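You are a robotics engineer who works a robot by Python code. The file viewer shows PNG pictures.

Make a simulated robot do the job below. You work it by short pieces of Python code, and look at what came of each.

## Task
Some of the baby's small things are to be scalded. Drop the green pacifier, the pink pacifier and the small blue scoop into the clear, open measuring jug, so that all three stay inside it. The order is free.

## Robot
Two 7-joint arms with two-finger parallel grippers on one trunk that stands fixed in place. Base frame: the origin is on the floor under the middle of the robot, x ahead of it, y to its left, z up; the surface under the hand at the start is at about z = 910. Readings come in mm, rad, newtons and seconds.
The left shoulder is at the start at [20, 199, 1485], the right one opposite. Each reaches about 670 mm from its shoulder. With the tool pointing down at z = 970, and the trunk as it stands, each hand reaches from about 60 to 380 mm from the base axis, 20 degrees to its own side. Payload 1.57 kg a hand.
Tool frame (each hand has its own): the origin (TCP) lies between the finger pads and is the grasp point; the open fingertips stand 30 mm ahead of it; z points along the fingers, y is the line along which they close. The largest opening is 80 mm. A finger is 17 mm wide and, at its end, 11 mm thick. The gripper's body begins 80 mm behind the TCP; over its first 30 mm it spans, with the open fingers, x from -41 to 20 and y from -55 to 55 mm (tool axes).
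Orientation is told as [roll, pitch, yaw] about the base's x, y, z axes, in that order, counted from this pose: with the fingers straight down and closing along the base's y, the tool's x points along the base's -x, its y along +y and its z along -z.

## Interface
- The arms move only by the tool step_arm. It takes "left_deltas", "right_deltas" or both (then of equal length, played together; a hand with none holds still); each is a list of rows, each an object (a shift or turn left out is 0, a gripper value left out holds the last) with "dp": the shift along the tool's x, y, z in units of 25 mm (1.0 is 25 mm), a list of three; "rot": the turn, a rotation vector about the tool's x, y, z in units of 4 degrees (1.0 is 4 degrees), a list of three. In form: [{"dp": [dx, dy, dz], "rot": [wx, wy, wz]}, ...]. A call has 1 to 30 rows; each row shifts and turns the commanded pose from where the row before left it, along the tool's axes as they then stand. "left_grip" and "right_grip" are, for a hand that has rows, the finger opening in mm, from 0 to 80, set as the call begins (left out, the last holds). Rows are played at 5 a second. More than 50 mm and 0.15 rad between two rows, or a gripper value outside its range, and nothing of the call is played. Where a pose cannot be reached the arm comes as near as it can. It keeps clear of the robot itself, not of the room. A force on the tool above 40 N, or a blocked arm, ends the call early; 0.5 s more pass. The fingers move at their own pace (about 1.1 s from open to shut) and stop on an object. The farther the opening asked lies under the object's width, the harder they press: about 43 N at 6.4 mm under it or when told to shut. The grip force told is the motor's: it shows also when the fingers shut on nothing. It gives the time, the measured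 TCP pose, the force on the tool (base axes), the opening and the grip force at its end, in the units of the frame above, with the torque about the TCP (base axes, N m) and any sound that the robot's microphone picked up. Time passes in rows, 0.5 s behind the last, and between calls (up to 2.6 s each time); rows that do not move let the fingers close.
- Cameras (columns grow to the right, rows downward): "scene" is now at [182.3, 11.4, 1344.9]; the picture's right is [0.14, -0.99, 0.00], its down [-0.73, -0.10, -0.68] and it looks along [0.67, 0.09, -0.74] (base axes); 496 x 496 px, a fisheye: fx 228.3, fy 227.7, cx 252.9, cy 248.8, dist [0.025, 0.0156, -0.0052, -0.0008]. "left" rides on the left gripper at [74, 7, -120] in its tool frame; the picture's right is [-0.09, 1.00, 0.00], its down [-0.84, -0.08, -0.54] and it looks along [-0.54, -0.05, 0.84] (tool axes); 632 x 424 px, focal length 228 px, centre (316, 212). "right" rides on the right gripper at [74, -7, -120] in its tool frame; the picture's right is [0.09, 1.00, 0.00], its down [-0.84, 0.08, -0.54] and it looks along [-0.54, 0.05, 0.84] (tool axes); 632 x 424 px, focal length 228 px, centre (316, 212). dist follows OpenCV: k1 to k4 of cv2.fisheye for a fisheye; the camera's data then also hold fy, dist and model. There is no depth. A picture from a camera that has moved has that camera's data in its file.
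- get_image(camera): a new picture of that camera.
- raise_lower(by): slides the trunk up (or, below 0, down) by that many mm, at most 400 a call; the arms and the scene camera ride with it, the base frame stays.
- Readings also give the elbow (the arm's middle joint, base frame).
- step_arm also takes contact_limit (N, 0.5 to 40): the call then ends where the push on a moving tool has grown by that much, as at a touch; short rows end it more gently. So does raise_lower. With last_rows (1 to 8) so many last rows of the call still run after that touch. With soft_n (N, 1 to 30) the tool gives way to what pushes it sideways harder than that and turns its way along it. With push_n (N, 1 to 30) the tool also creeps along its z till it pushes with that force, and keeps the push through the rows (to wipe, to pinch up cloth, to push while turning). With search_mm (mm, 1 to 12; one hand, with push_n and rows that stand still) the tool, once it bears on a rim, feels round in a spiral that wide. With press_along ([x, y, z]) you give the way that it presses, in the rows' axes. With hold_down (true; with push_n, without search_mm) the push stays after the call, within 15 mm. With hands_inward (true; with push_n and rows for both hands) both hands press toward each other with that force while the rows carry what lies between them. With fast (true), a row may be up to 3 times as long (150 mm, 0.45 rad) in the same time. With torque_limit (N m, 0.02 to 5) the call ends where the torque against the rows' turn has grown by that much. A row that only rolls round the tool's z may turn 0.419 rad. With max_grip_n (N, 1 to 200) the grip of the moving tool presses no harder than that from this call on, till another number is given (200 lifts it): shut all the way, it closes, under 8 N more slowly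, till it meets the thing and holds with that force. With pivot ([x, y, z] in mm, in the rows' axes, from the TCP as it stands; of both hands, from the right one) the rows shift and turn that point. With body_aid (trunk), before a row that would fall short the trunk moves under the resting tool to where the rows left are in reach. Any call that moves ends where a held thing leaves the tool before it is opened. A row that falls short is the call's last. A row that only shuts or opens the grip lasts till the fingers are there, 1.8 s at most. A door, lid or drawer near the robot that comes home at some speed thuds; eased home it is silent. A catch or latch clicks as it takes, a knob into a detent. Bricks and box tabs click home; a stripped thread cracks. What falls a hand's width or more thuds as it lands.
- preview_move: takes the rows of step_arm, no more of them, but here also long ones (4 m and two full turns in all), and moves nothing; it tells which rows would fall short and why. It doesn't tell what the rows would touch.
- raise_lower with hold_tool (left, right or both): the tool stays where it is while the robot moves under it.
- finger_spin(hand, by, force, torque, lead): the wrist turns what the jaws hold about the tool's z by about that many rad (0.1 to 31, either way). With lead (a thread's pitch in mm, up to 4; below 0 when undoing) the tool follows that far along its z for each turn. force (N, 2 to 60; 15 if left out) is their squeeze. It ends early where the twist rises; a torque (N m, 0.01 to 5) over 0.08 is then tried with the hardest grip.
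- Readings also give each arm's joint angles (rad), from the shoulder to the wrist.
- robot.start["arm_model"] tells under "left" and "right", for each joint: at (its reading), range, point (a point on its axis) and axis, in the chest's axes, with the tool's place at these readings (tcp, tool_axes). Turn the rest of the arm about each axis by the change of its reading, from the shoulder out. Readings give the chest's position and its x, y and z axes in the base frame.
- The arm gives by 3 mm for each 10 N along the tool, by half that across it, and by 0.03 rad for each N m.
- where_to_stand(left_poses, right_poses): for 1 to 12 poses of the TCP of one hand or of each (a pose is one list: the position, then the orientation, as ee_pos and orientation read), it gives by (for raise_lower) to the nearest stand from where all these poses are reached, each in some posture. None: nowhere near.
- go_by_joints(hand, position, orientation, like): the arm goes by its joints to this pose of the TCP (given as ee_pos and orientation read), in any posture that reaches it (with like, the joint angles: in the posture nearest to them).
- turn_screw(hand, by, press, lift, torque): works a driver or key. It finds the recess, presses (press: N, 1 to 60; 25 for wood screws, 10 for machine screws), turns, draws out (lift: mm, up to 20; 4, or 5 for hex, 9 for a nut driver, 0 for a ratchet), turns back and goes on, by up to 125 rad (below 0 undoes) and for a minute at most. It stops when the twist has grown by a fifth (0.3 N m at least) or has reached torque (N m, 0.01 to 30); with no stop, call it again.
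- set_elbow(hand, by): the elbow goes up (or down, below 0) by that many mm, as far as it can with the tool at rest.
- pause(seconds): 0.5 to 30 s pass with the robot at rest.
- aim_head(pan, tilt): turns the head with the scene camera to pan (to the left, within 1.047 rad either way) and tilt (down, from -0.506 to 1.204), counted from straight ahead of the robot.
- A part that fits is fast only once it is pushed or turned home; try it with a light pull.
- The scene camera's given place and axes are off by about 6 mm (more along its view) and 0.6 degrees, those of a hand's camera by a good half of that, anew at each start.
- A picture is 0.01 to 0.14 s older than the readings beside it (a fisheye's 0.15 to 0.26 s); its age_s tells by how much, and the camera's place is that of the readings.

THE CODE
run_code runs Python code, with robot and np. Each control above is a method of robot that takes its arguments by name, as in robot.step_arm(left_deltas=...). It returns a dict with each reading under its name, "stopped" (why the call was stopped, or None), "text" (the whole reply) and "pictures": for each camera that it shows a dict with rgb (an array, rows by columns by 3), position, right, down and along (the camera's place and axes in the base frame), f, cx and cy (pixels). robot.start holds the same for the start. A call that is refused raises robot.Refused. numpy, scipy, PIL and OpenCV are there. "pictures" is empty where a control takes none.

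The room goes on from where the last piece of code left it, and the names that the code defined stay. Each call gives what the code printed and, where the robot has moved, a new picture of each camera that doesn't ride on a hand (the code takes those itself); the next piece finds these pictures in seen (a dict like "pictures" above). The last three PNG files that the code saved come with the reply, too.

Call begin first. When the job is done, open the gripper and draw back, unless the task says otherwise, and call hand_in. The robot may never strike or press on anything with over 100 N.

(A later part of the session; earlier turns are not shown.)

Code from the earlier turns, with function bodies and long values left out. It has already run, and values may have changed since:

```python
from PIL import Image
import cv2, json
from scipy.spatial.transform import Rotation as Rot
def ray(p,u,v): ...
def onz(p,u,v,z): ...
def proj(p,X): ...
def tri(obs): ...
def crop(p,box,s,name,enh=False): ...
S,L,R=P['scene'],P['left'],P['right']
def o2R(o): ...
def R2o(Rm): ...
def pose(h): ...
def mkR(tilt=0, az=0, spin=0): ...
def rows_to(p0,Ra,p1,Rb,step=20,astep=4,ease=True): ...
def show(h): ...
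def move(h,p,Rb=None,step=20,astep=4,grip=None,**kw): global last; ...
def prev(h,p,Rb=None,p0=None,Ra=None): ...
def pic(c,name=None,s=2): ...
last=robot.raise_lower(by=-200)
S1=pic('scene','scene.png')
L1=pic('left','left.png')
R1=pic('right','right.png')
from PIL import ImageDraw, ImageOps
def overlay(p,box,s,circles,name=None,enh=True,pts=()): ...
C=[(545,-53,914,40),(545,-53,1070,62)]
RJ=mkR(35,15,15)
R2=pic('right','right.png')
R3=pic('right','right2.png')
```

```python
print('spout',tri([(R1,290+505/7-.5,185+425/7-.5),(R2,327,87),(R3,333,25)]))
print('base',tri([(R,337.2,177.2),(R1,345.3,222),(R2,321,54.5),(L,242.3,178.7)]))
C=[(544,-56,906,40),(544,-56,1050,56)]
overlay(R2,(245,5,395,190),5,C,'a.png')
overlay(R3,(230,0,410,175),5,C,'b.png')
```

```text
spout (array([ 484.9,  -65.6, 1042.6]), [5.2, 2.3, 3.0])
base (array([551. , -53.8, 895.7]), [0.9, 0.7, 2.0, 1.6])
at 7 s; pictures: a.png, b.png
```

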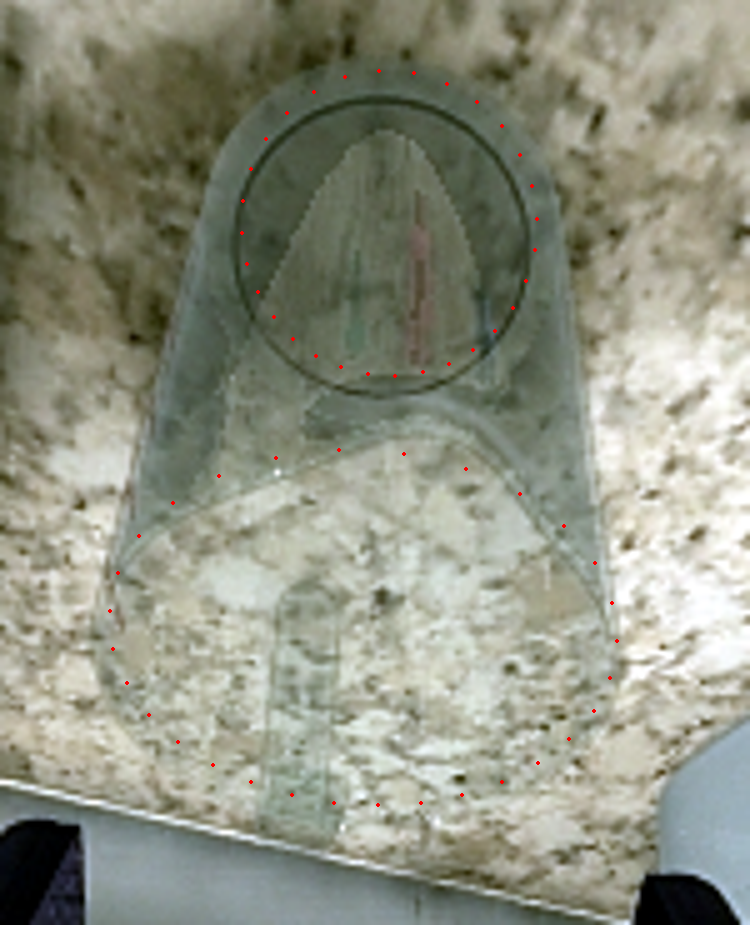

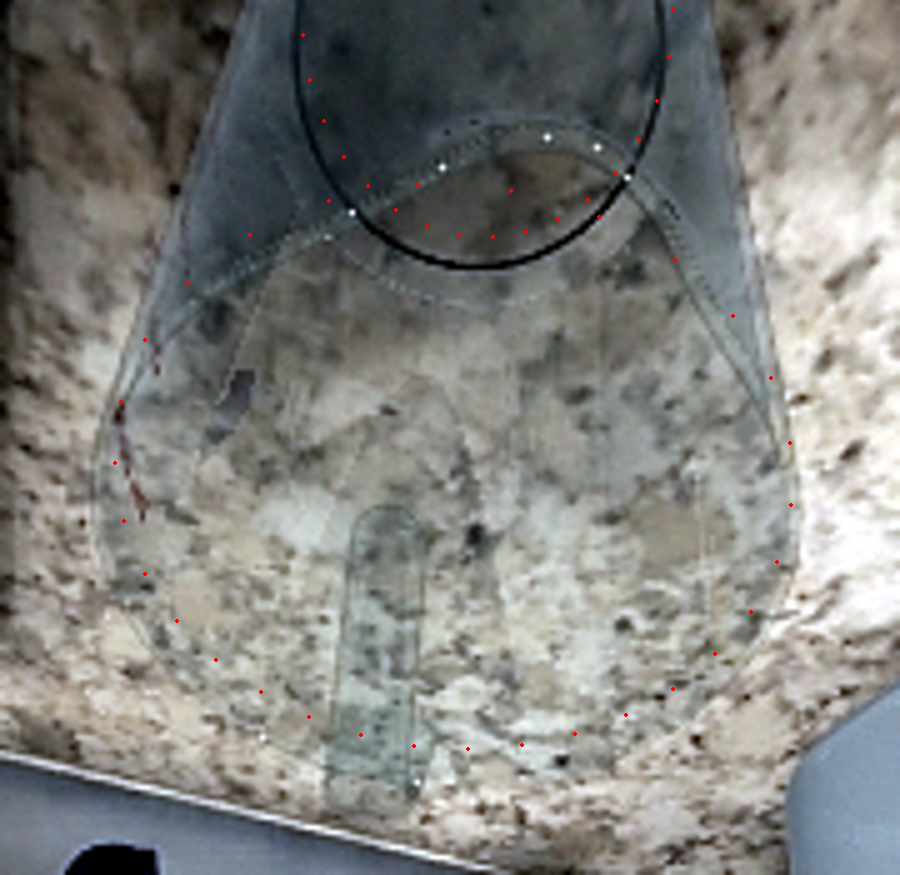

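```python
move('right',[380,-90,1140],mkR(0,0,0))
R4=pic('right')
prev('right',[318,-65,1010],mkR(0,0,0))
move('right',[318,-65,1020],mkR(0,0,0))
R5=pic('right','right.png')
print(last['text'])
```

```text
right pos [379.0, -88.5, 1140.1] ori [0.004, 0.0, 0.004] F [0.1, 0.4, 0.2] w 80.0 gf 0.1 elb [250.5, -264.8, 1293.6] stopped None
every row is in reach
right pos [318.6, -65.9, 1020.3] ori [0.004, -0.001, -0.006] F [0.1, -0.5, -0.4] w 80.0 gf 0.0 elb [239.5, -274.6, 1231.9] stopped None
time_s: 11.6
left_ee_pos: [371.8, 173.1, 1166.4]
left_orientation: [0.001, 0.001, 0.0]
left_contact_force: [-0.5, -0.7, 0.1]
left_torque: [-0.03, 0.04, 0.02]
left_gripper_width: 80.1
left_gripper_force: 0.0
left_joint angles: [1.464, 0.595, -1.049, 1.557, 1.466, -2.03, 0.913]
left_elbow: [232.9, 313.3, 1282.9]
right_ee_pos: [318.6, -65.9, 1020.3]
right_orientation: [0.004, -0.001, -0.006]
right_contact_force: [0.1, -0.5, -0.4]
right_torque: [0.01, 0.01, 0.0]
right_gripper_width: 80.0
right_gripper_force: 0.0
right_joint angles: [1.295, 0.431, -1.482, 1.77, 1.321, -1.588, 1.328]
right_elbow: [239.5, -274.6, 1231.9]
right joints allow a turn about the tool's z of: [1.745, -4.363]
trunk travel left (down, up): [-663.0, 577.0]
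chest position: [-0.1, 0.2, 1290.6]
chest axes: [[1.0, 0.0, 0.0], [0.0, 1.0, 0.0], [0.0, 0.0, 1.0]]
head pan, tilt: [0.138, 0.829]
at 12 s; pictures: scene, right.png
```

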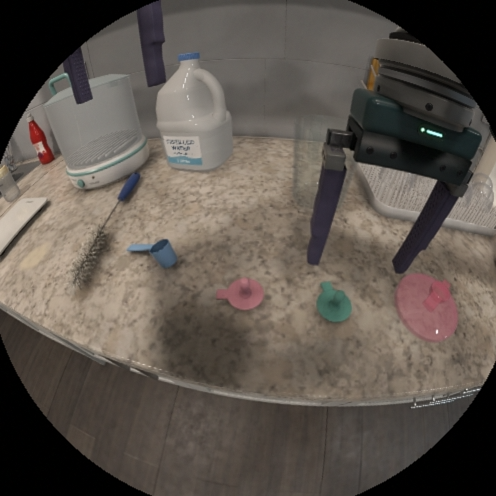

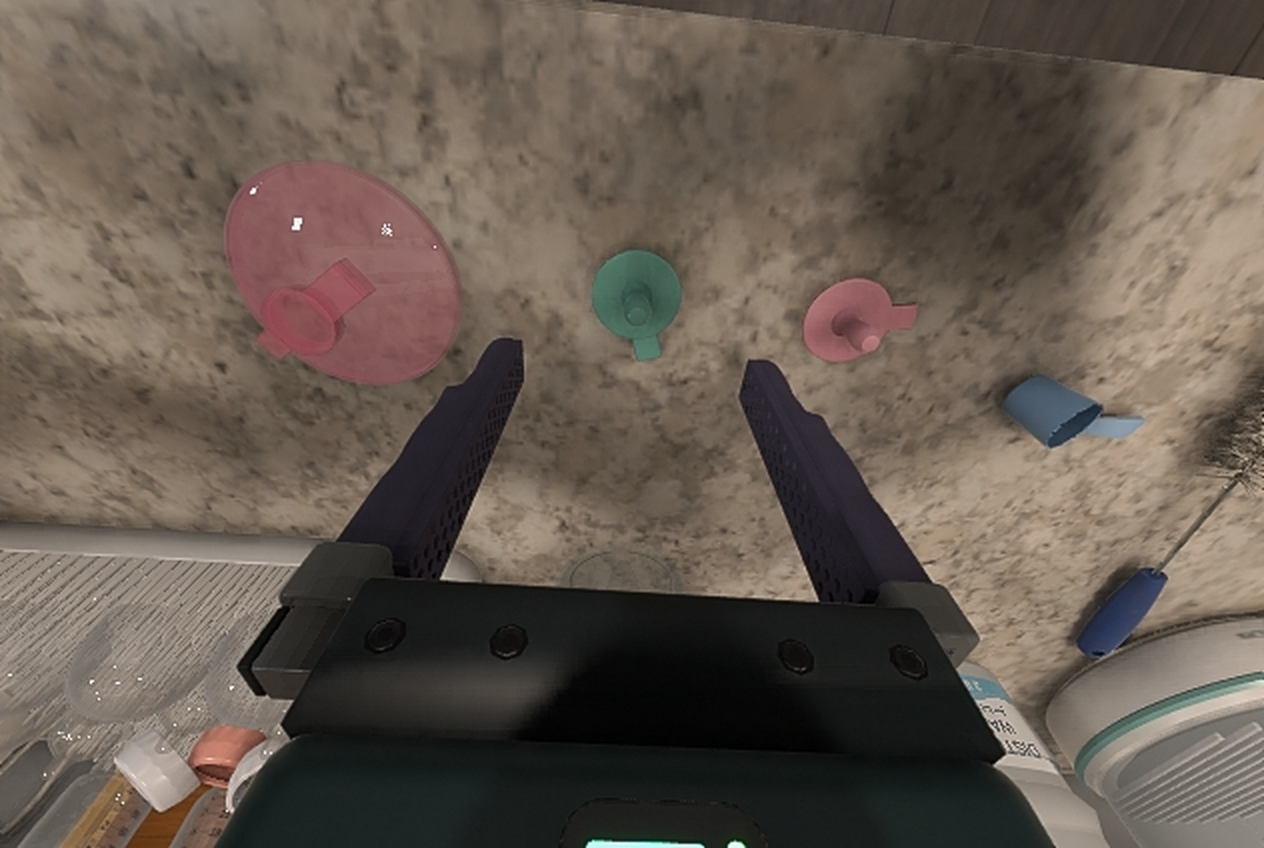

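```python
from scipy.optimize import least_squares
def projN(p,X):
    X=np.asarray(X,float)-p['position']
    c=np.stack([X@p['right'],X@p['down'],X@p['along']],-1)
    return np.stack([p['cx']+p['f']*c[...,0]/c[...,2],p['cy']+p['f']*c[...,1]/c[...,2]],-1)
xs=np.arange(220,720,1.0);ys=np.arange(-170,300,1.0)
GX,GY=np.meshgrid(xs,ys,indexing='ij')
def ortho(p,z):
    uv=projN(p,np.stack([GX,GY,np.full_like(GX,z)],-1)).astype(np.float32)
    g=cv2.cvtColor(p['rgb'],cv2.COLOR_RGB2GRAY)
    m=np.full(g.shape,255,np.uint8);m[268:]=0
    cv2.fillPoly(m,[np.array([[240,160],[275,160],[275,200],[235,300],[160,280]]),np.array([[362,165],[400,165],[490,290],[405,300],[362,200]])],0)
    return cv2.remap(g,uv[...,0],uv[...,1],cv2.INTER_CUBIC),cv2.remap(m,uv[...,0],uv[...,1],cv2.INTER_NEAREST)
views=[('r',R),('r',R1),('r',R2),('r',R3),('r',R4),('r',R5),('l',L),('l',L1)]
def matches(views,z=900):
    O=[ortho(p,z) for _,p in views]
    def hp(g):
        g=g.astype(np.float32);return cv2.GaussianBlur(g,(0,0),1.5)-cv2.GaussianBlur(g,(0,0),8)
    H=[hp(o[0]) for o in O]
    M=[]
    for i in range(len(views)):
        for j in range(i+1,len(views)):
            n=0
            for a in range(35,len(xs)-35,30):
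                for b in range(35,len(ys)-35,30):
                    if O[i][1][a-20:a+21,b-20:b+21].min()==0 or O[j][1][a-28:a+29,b-28:b+29].min()==0: continue
                    x,y=xs[a],ys[b]
                    if min(np.hypot(x-318,y+65),np.hypot(x-320,y-50),np.hypot(x-360,y-185),np.hypot(x-370,y-235))<55 or (y<-100 and (x>470 or x<400)) or (x>480 and -130<y<20) or (x>560 and y>100): continue
                    r=cv2.matchTemplate(H[j][a-32:a+33,b-32:b+33],H[i][a-20:a+21,b-20:b+21],cv2.TM_CCOEFF_NORMED)
                    k=np.unravel_index(r.argmax(),r.shape)
                    if r.max()<0.75 or min(k)==0 or max(k)==24: continue
                    def sp(m,c,pp): return 0.5*(m-pp)/(m-2*c+pp)
                    da=k[0]-12+sp(r[k[0]-1,k[1]],r[k],r[k[0]+1,k[1]]);db=k[1]-12+sp(r[k[0],k[1]-1],r[k],r[k[0],k[1]+1])
                    M.append((i,j,projN(views[i][1],[x,y,z]),projN(views[j][1],[x+da,y+db,z])));n+=1
    return M
M=matches(views);print(len(M))
def corr(p,e):
    B=np.stack([p['right'],p['down'],p['along']],1)
    B2=B@Rot.from_rotvec(e[3:6]).as_matrix()
    q=dict(p);q['position']=p['position']+B@e[:3];q['right'],q['down'],q['along']=B2.T
    return q
def res(x):
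    E={'r':x[1:7],'l':x[7:13]}
    V=[corr(p,E[h]) for h,p in views]
    out=[]
    for i,j,a,b in M:
        out+=list((onz(V[i],*a,x[0])-onz(V[j],*b,x[0]))[:2])
    w=np.sqrt(len(M)/30)
    out+=list(w*x[1:4]/2)+list(w*x[4:7]/0.004)+list(w*x[7:10]/2)+list(w*x[10:13]/0.004)
    return np.array(out)
s=least_squares(res,np.r_[900,np.zeros(12)],loss='soft_l1',x_scale=np.r_[1,[1]*3,[.003]*3,[1]*3,[.003]*3])
print(s.x.round(4),np.std(res(np.r_[900,np.zeros(12)])[:-12]),np.std(s.fun[:-12]))
ER,EL=s.x[1:7],s.x[7:13];ZC=s.x[0]
def cr(p): return corr(p,ER)
def cl(p): return corr(p,EL)
print('green tip',tri([(cr(R1),370,77.5),(cl(L1),146.5,99.5),(cr(R5),318,157)]))
print('pink tip',tri([(cr(R1),460.5,91.5),(cl(L1),224.5,93.5),(cr(R5),434.5,170.5)]))
print('green disc',onz(cr(R5),318,147.5,ZC+4),onz(cr(R5),296,147.5,ZC+4),onz(cr(R5),340.5,147.5,ZC+4))
print('base',tri([(cr(R),337.2,177.2),(cr(R1),345.3,222),(cr(R2),321,54.5),(cl(L),242.3,178.7)]))
crop(R5,(280,110,360,190),10,'a.png')
crop(seen['scene'],(205,260,365,335),6,'b.png')
```

```text
858
[ 9.070633e+02  7.575000e-01 -4.336000e-01 -1.683600e+00 -8.000000e-03
  3.600000e-03  1.200000e-03 -1.118000e-01  4.600000e-01 -3.141600e+00
 -4.100000e-03 -2.700000e-03  0.000000e+00] 1.751148060677445 0.9414717611790911
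green tip (array([317.2, -63.5, 934.2]), [1.0, 0.9, 0.8])
pink tip (array([320.6,  49.4, 936. ]), [0.8, 0.3, 1.0])
green disc [315.38745371 -62.51702894 911.06328429] [317.29913432 -84.80610787 911.06328429] [313.42992307 -39.69336539 911.06328429]
base (array([548.8, -52.6, 905.2]), [1.7, 0.1, 1.2, 0.8])
at 12 s; pictures: a.png, b.png
```

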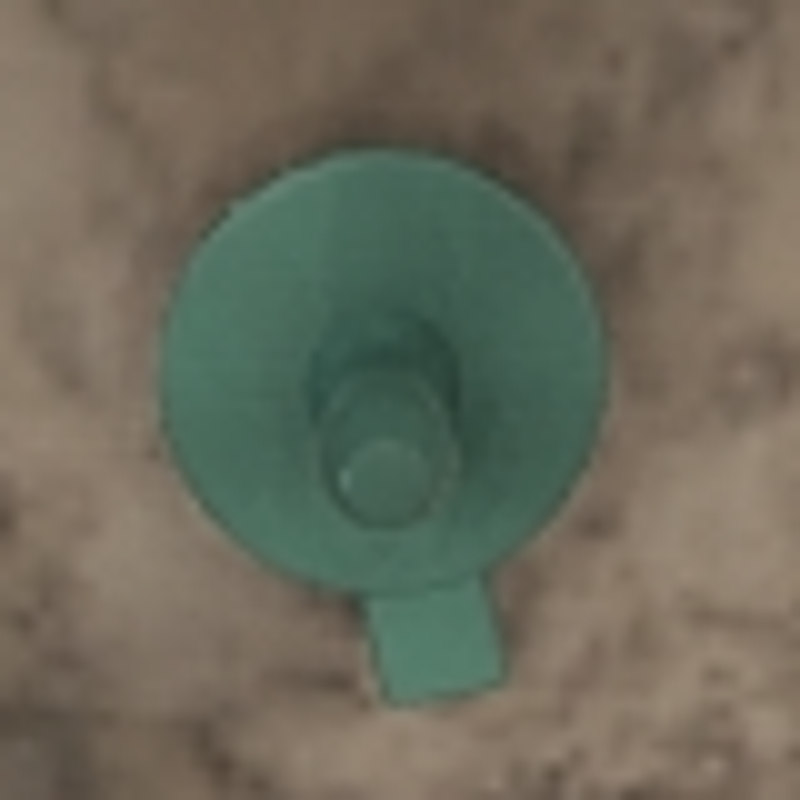

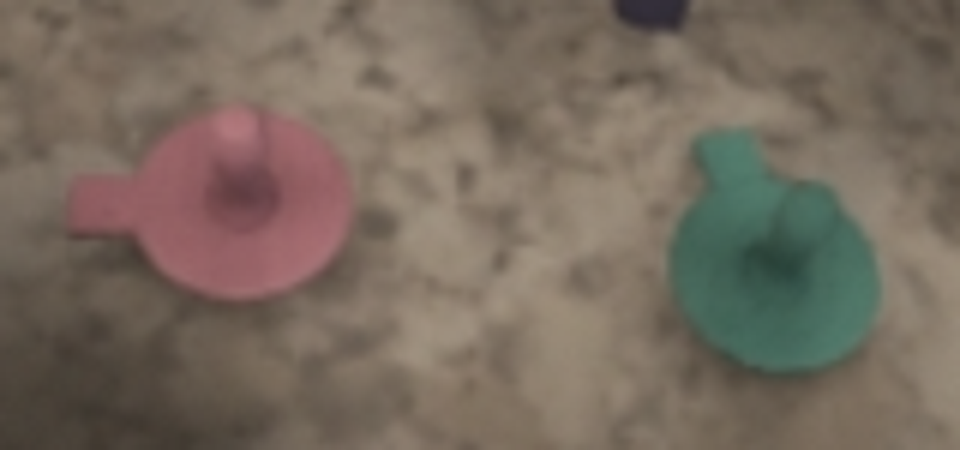

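```python
move('right',[316.5,-63,975],mkR(0,0,0),step=12,grip=38)
R6=pic('right')
print('tip',tri([(cr(R1),370,77.5),(cl(L1),146.5,99.5),(cr(R5),318,157)]))
p,Rm=pose('right')
overlay(cr(R6),(250,120,380,240),7,[(316.5,-63,911,22.5),(316.5,-63,935,4.5)],'a.png',False,pts=[p+Rm@[0,19,30],p+Rm@[0,-19,30]])
```

```text
right pos [316.9, -62.5, 975.0] ori [-0.007, 0.0, 0.002] F [-0.2, -0.1, -0.6] w 37.9 gf 0.1 elb [233.0, -266.3, 1208.1] stopped None
tip (array([317.2, -63.5, 934.2]), [1.0, 0.9, 0.8])
at 13 s; pictures: scene, a.png
```

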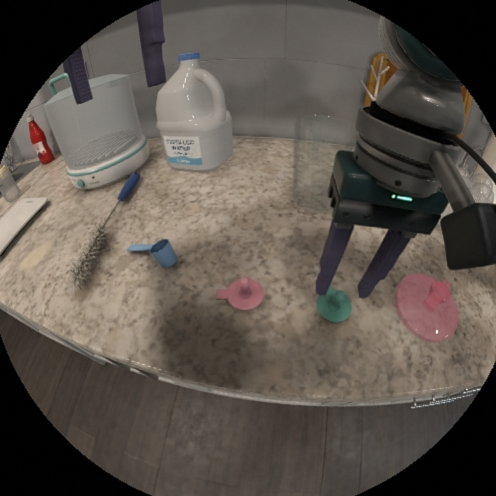

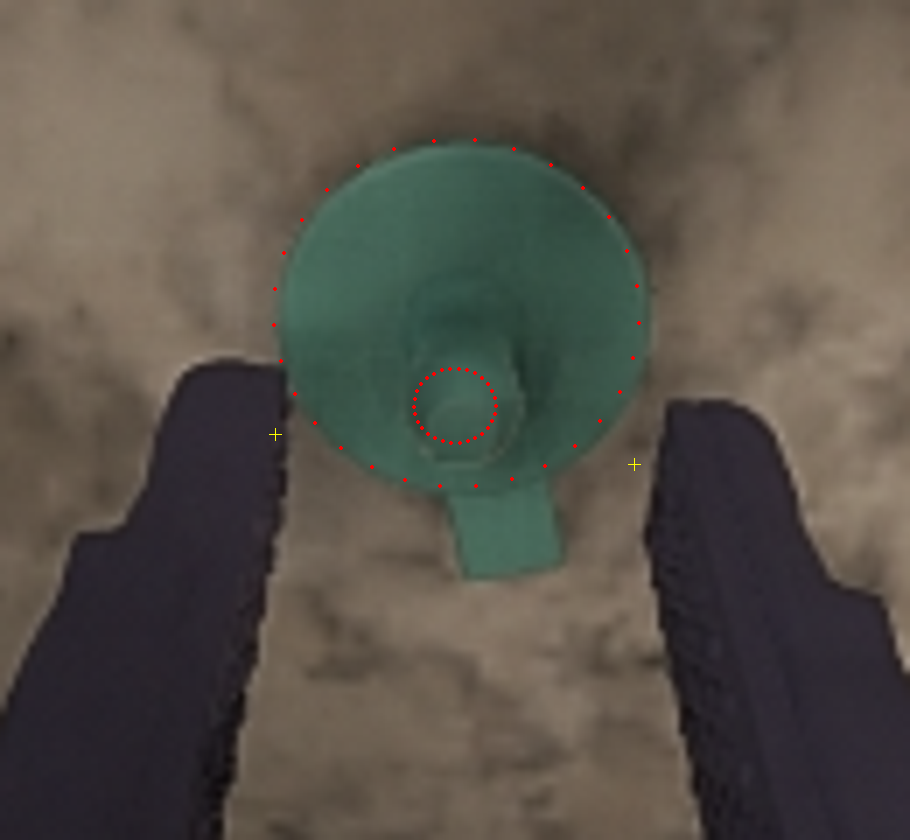

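```python
move('right',[317,-63,948],mkR(0,0,0),step=4,contact_limit=4)
def hold(h,g,n=1,**kw):
    global last
    last=robot.step_arm(**{h+'_deltas':[{'dp':[0,0,0],'rot':[0,0,0]}]*n,h+'_grip':g},**kw)
    show(h)
    for l in last['text'].split('\n'):
        if 'sound' in l or 'hear' in l: print(l)
R7=pic('right')
crop(R7,(250,130,380,250),7,'a.png')
```

```text
right pos [315.2, -63.4, 948.0] ori [0.001, -0.001, 0.004] F [0.1, 0.2, 0.2] w 37.9 gf 0.1 elb [229.0, -266.7, 1195.8] stopped None
at 15 s; pictures: scene, a.png
```

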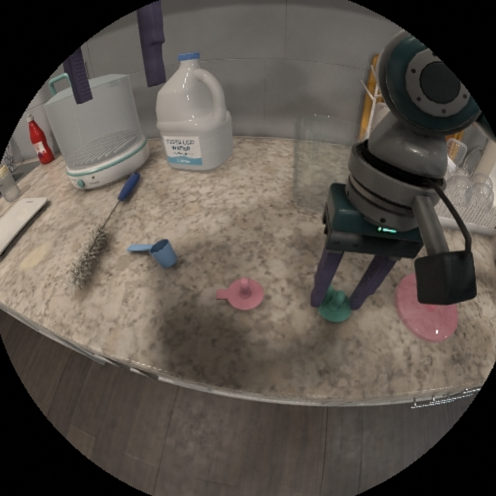

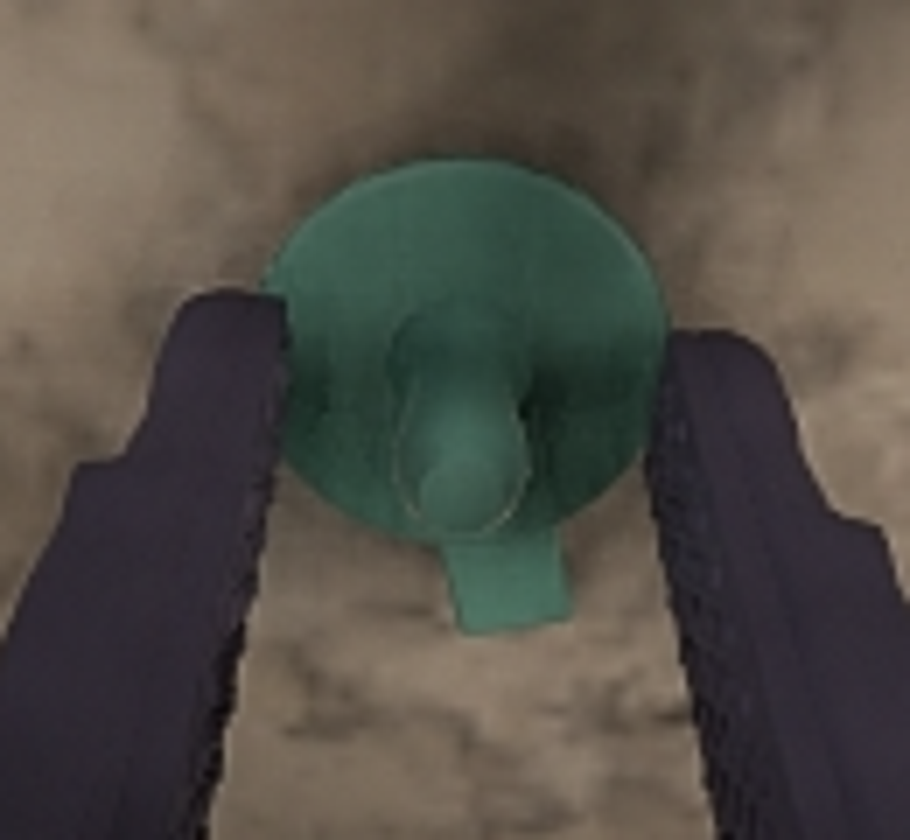

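```python
move('right',[317,-63.3,946.5],mkR(0,0,0),step=4,contact_limit=4)
hold('right',0,1,max_grip_n=12)
hold('right',0,3)
Ra_=pic('right');crop(Ra_,(250,130,380,250),6,'a.png')
move('right',[317,-63.3,1000],mkR(0,0,0),step=10)
Rb_=pic('right');crop(Rb_,(250,130,380,250),6,'b.png')
```

```text
right pos [317.3, -64.0, 946.1] ori [0.002, 0.0, -0.004] F [0.1, 0.0, -0.2] w 37.9 gf 0.0 elb [230.0, -263.9, 1196.1] stopped None
right pos [317.3, -64.0, 946.1] ori [0.002, 0.0, -0.004] F [0.3, -0.2, -0.2] w 11.4 gf 15.1 elb [230.0, -263.9, 1196.1] stopped None
right pos [317.3, -64.0, 946.1] ori [0.002, 0.0, -0.004] F [0.2, 0.8, 0.1] w 11.4 gf 14.6 elb [230.0, -263.9, 1196.1] stopped None
right pos [319.0, -63.9, 1000.1] ori [0.001, 0.007, 0.004] F [0.2, 0.2, -0.1] w 11.4 gf 15.3 elb [239.2, -271.2, 1218.0] stopped None
at 20 s; pictures: scene, a.png, b.png
```

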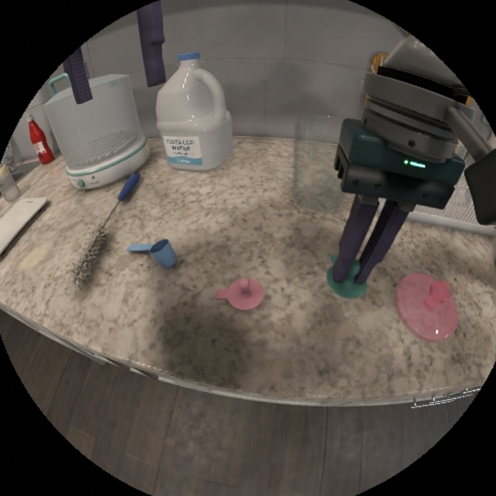

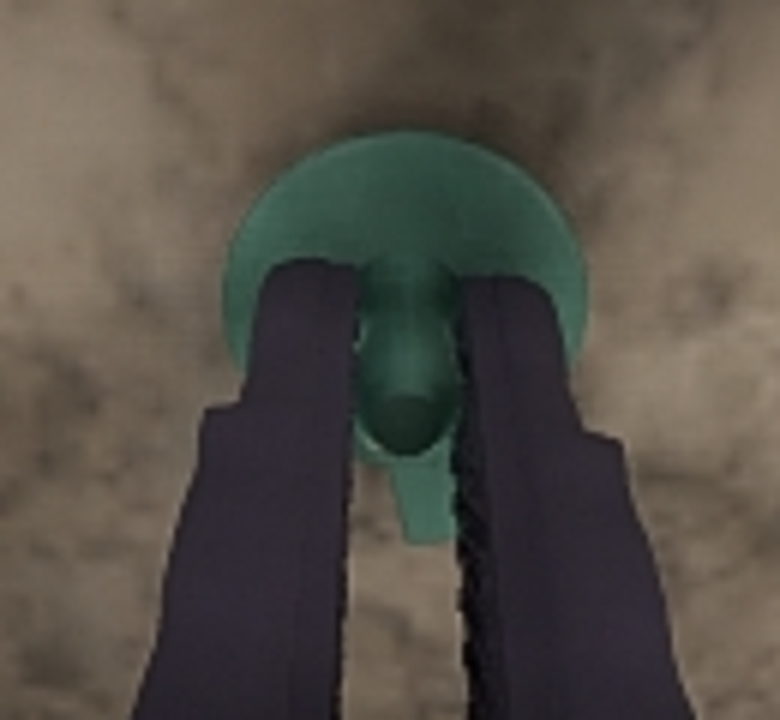

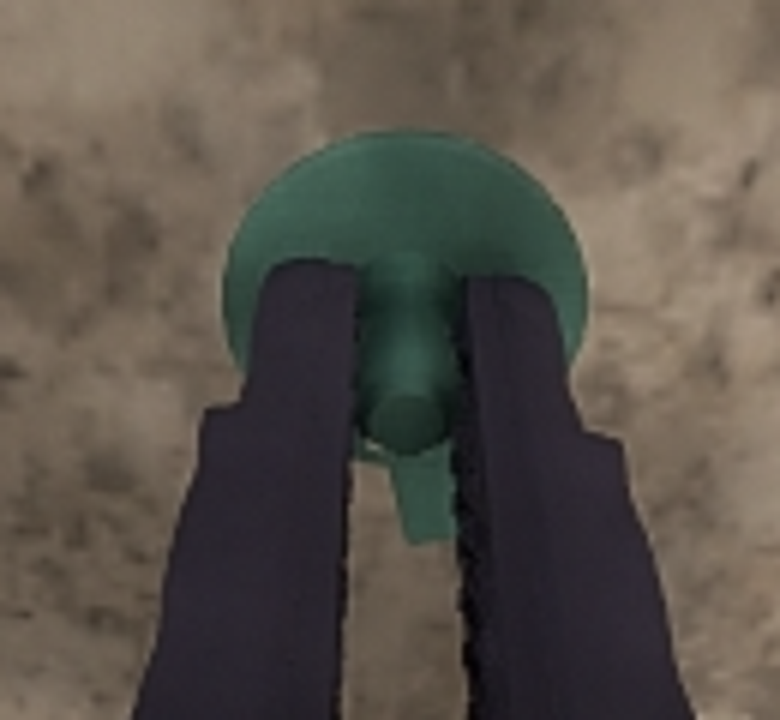

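```python
move('right',[330,-70,1130],mkR(0,0,0),step=20)
RJ=mkR(34,15,15)
move('right',[470,-75,1135],RJ,step=18)
R8=pic('right')
print('spout',tri([(cr(R1),290+505/7-.5,185+425/7-.5),(cr(R2),245+435/5-.5,5+420/5-.5),(cr(R3),230+545/5-.5,125/5-.5)]))
# outer rim samples from the two tilted views
rim=[(cr(R3),230+u/5-.5,v/5-.5) for u,v in [(92,490),(100,570),(150,650),(262,737),(620,770),(760,655),(800,540),(795,470)]]+[(cr(R2),245+u/5-.5,5+v/5-.5) for u,v in [(96,650),(110,705),(620,650),(600,735)]]
for z in (1040,1045,1050,1055,1060):
    Q=np.array([onz(p,u,v,z)[:2] for p,u,v in rim])
    s=least_squares(lambda x:np.hypot(Q[:,0]-x[0],Q[:,1]-x[1])-x[2],[548,-53,57]);print(z,s.x.round(1),s.fun.std().round(2))
C=[(548,-53,908,40),(548,-53,1052,57)]
overlay(cr(R8),(230,0,410,210),5,C,'a.png')
overlay(cr(R3),(230,0,410,175),5,C,'b.png')
```

```text
right pos [329.2, -71.2, 1128.2] ori [0.004, -0.001, -0.005] F [0.1, 0.3, -0.3] w 11.4 gf 15.0 elb [248.2, -274.0, 1298.6] stopped None
right pos [467.7, -75.0, 1135.9] ori [-0.006, -0.591, 0.269] F [0.8, 0.4, -0.6] w 11.4 gf 15.0 elb [241.5, -295.7, 1281.0] stopped None
spout (array([ 480.3,  -63.1, 1049.2]), [2.6, 0.9, 2.2])
1040 [565.5 -47.9  65.3] 1.33
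1045 [560.4 -49.4  63.4] 1.21
1050 [555.4 -51.   61.5] 1.1
1055 [550.3 -52.5  59.6] 1.01
1060 [545.2 -54.1  57.8] 0.94
at 25 s; pictures: scene, a.png, b.png
```

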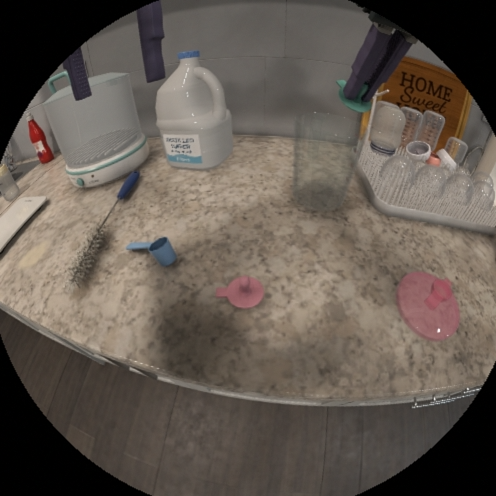

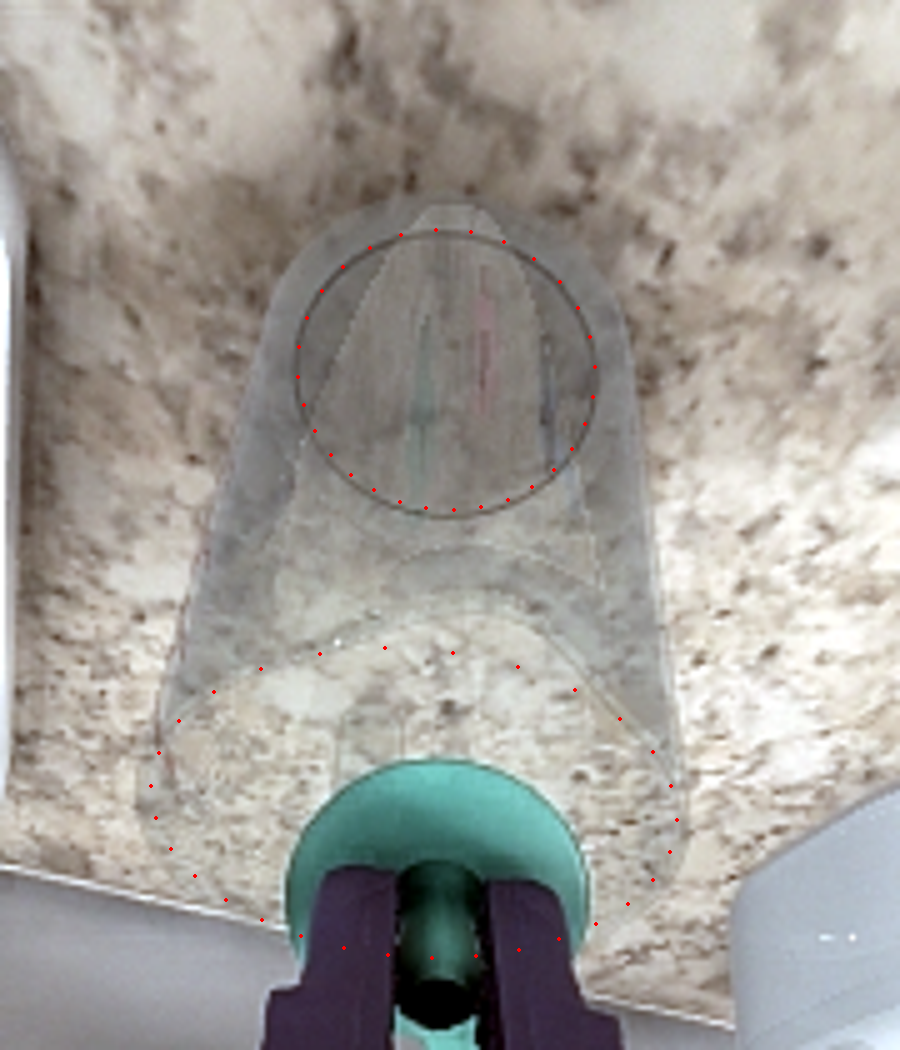

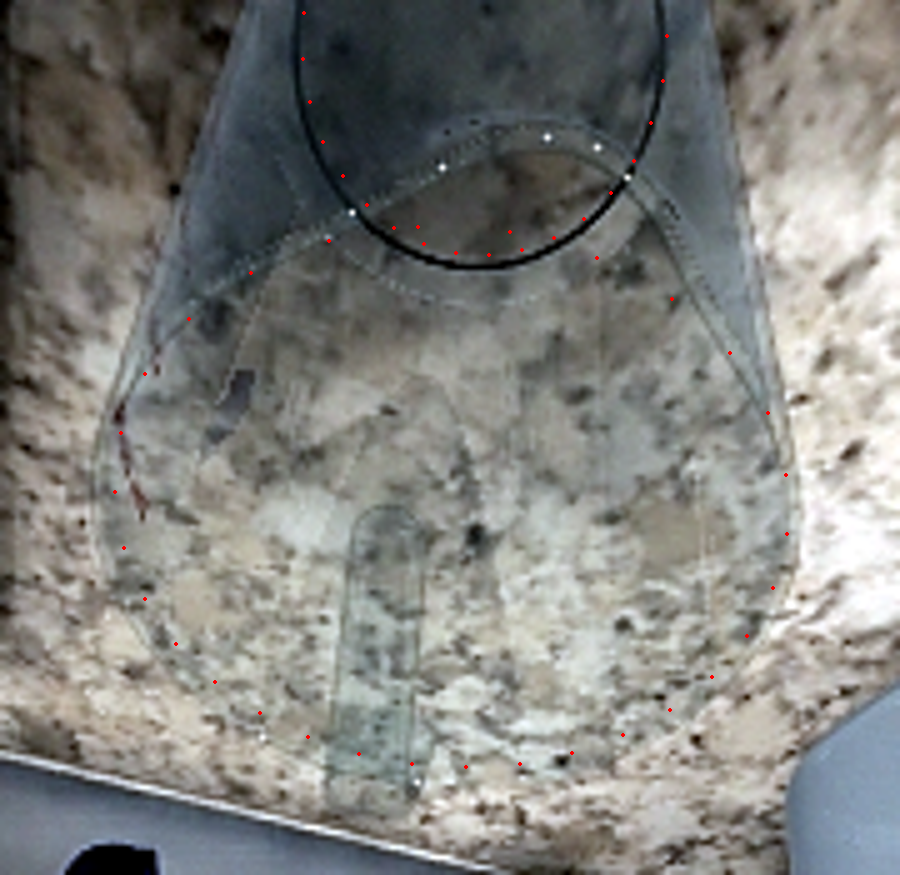

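```python
JC=np.array([549,-53.]);JZ=1056
move('right',[524,-59.5,1120],RJ,step=15)
prev('right',[530,-58,1050],RJ)
move('right',[530,-58,1050],RJ,step=5,contact_limit=2.5)
R9=pic('right')
overlay(cr(R9),(150,0,480,300),3,[(549,-53,908,40),(549,-53,1056,59)],'a.png')
crop(pic('scene'),(260,50,420,230),6,'b.png')
```

```text
right pos [525.0, -57.4, 1121.1] ori [0.002, -0.599, 0.259] F [0.2, -0.3, -0.1] w 11.4 gf 15.2 elb [258.0, -247.7, 1273.7] stopped None
every row is in reach
right pos [528.1, -58.2, 1049.0] ori [-0.008, -0.59, 0.263] F [0.6, -0.1, 0.9] w 11.4 gf 14.6 elb [252.4, -238.7, 1238.2] stopped None
at 30 s; pictures: scene, a.png, b.png
```

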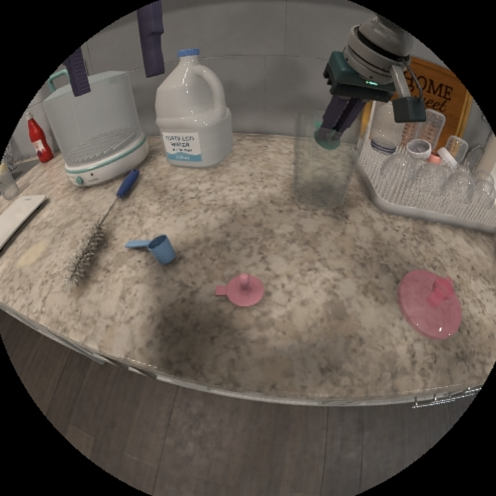

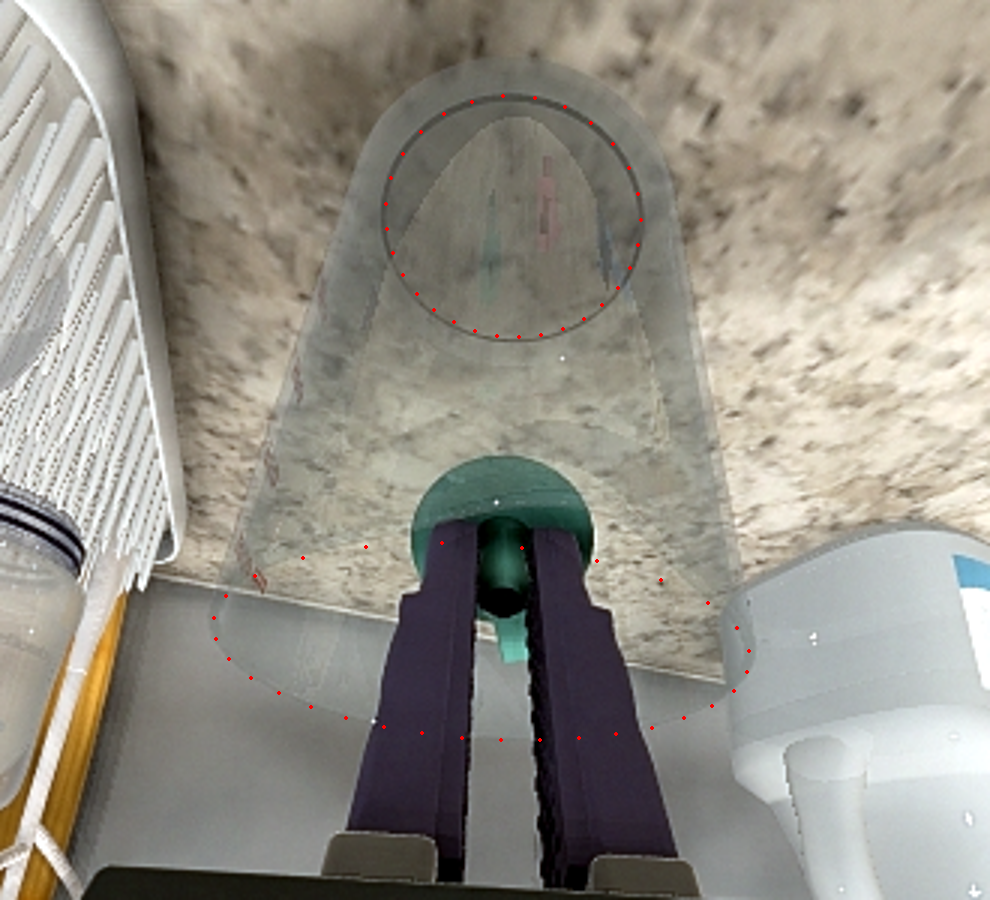

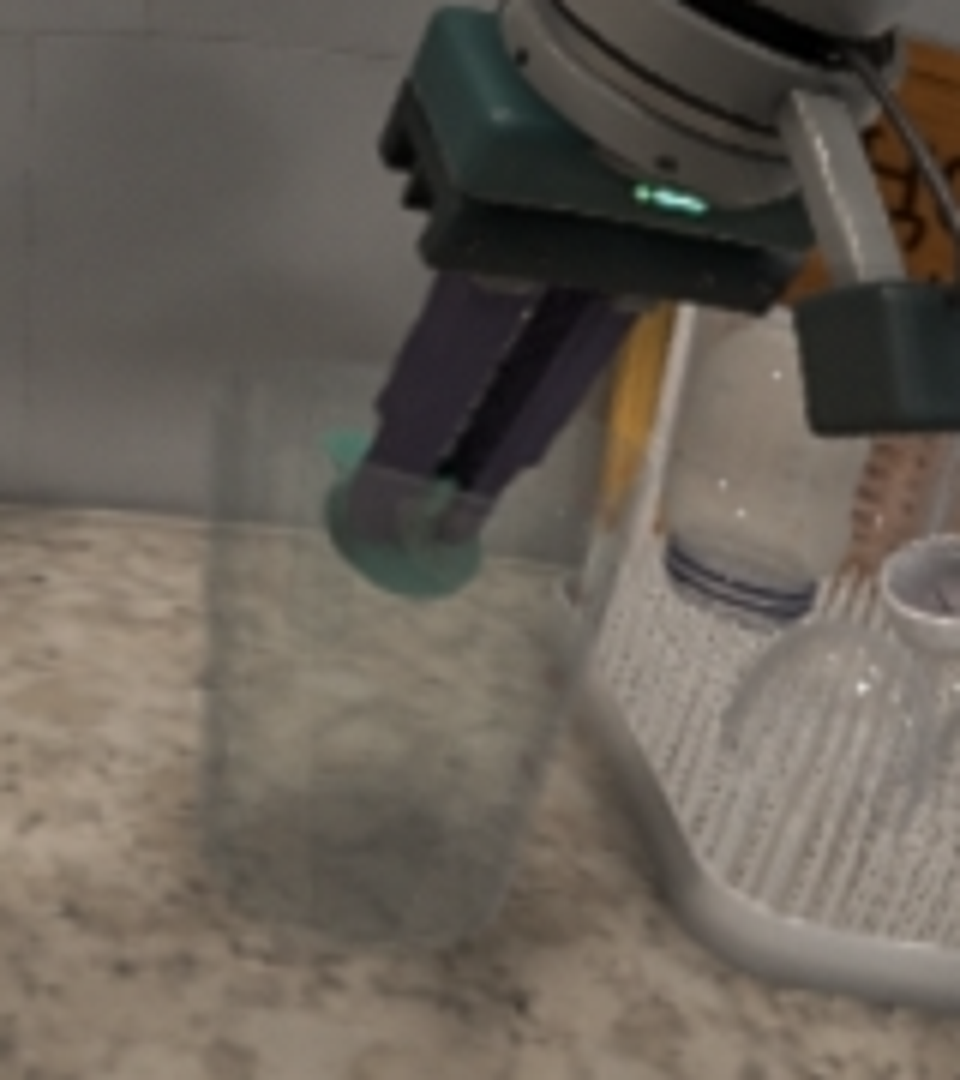

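```python
move('right',[533,-57,1042],RJ,step=4,contact_limit=2.5)
hold('right',25,1)
hold('right',25,4)
R10=pic('right')
overlay(cr(R10),(150,0,480,300),3,[(549,-53,908,40),(549,-53,1056,59)],'a.png')
```

```text
right pos [533.4, -56.6, 1043.2] ori [0.004, -0.591, 0.266] F [0.1, 0.8, -0.4] w 11.4 gf 15.1 elb [251.1, -233.1, 1240.2] stopped None
right pos [533.4, -56.5, 1043.1] ori [0.004, -0.591, 0.266] F [0.2, 0.3, 0.4] w 25.6 gf 0.1 elb [251.1, -233.1, 1240.2] stopped None
heard: thud
right pos [533.4, -56.6, 1043.2] ori [0.004, -0.591, 0.266] F [-0.2, 0.5, 0.1] w 25.6 gf 0.0 elb [251.1, -233.1, 1240.2] stopped None
at 33 s; pictures: scene, a.png
```

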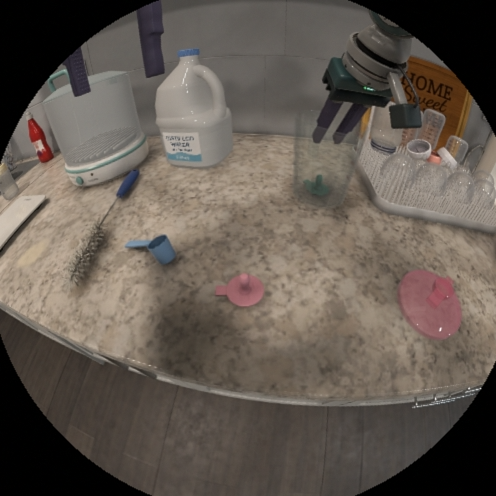

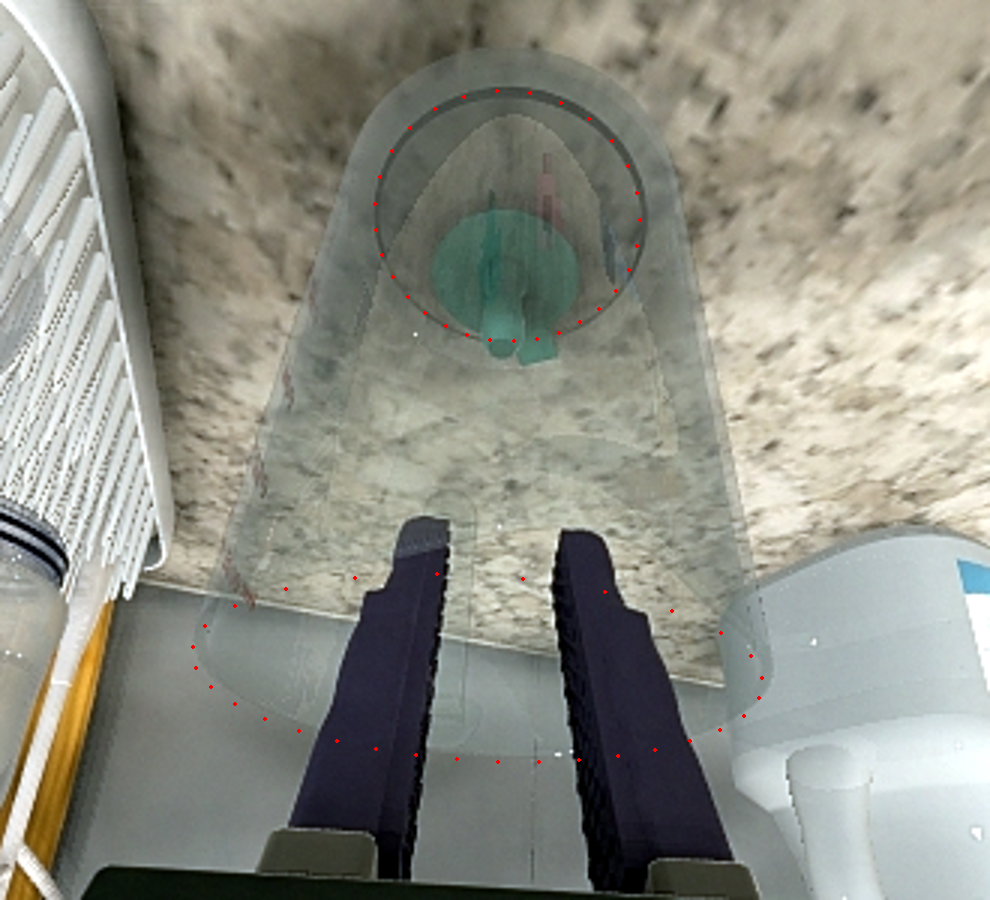

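```python
move('right',[522,-60,1125],RJ,step=10)
prev('left',[320,290,1150],mkR(0,0,0))
move('left',[320,290,1150],mkR(0,0,0))
L2=pic('left','left.png')
move('right',[400,-40,1125],mkR(8,15,15))
RP=mkR(0,0,25)
prev('right',[320.6,49.4,1000],RP)
```

```text
right pos [522.1, -59.7, 1126.4] ori [0.004, -0.594, 0.256] F [-0.2, 0.1, -0.4] w 25.6 gf 0.1 elb [253.9, -250.1, 1275.3] stopped None
left hand would fall short: row 3, 4, 5, 6 (row 3: the arm would meet the robot's body; short by 22.0 mm and 0.0 rad; the last pose is in reach with the trunk moved by 50.0 mm; with body_aid the robot looks for a place from which the rows are in reach)
left pos [354.3, 217.3, 1160.2] ori [-0.001, 0.0, -0.002] F [-1.3, 0.1, 0.8] w 80.1 gf 0.0 elb [203.5, 355.3, 1277.3] stopped None
right pos [401.0, -39.8, 1124.1] ori [-0.004, -0.14, 0.267] F [0.3, -1.1, 0.0] w 25.6 gf 0.1 elb [257.8, -234.2, 1296.4] stopped None
every row is in reach
at 39 s; pictures: scene, left.png
```

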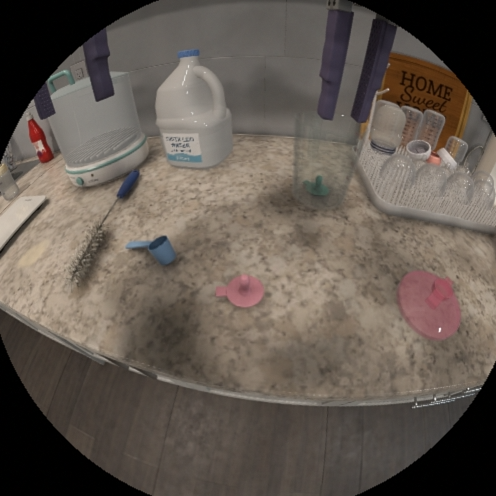

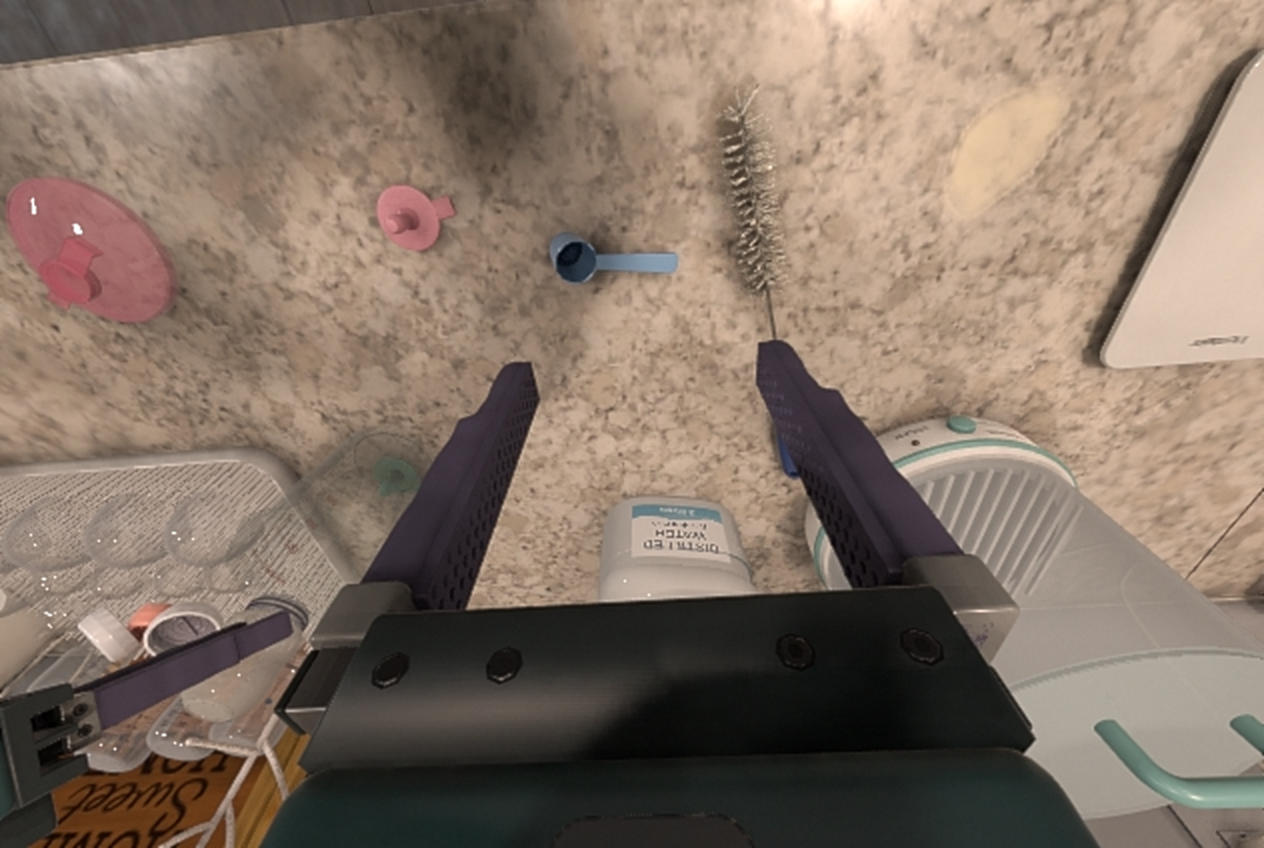

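```python
move('right',[320.6,49.4,1020],RP,grip=38)
R11=pic('right')
move('right',[320.6,49.4,978],RP,step=10)
R12=pic('right')
p,Rm=pose('right')
overlay(cr(R12),(250,120,380,240),7,[(320.6,49.4,911,22.5),(320.6,49.4,937,4.5)],'a.png',False,pts=[p+Rm@[0,19,30],p+Rm@[0,-19,30]])
```

```text
right pos [319.7, 51.0, 1021.1] ori [0.001, 0.002, 0.429] F [0.0, -0.5, 0.9] w 38.3 gf 0.1 elb [253.6, -160.0, 1237.6] stopped None
right pos [322.5, 47.1, 977.0] ori [0.002, 0.002, 0.437] F [0.4, -0.1, 0.3] w 38.3 gf 0.1 elb [248.2, -161.2, 1217.3] stopped None
at 42 s; pictures: scene, a.png
```

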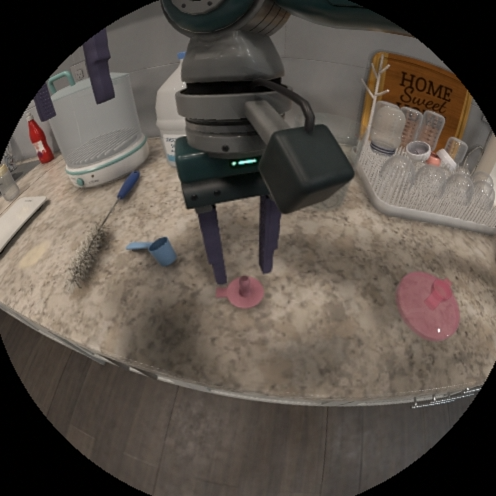

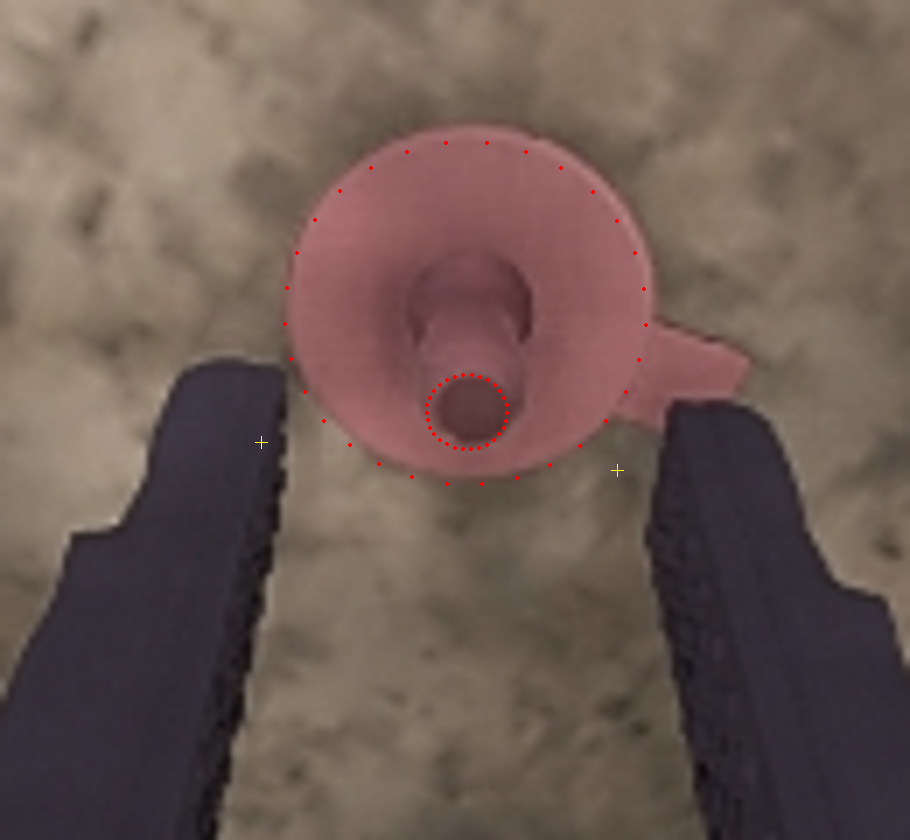

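```python
move('right',[320.5,47.5,947],RP,step=4,contact_limit=4)
R13=pic('right')
crop(R13,(250,130,380,250),7,'a.png')
```

```text
right pos [318.1, 47.7, 948.1] ori [0.001, 0.0, 0.437] F [-0.3, 0.5, -1.3] w 38.3 gf 0.1 elb [239.5, -157.6, 1204.9] stopped None
at 45 s; pictures: scene, a.png
```

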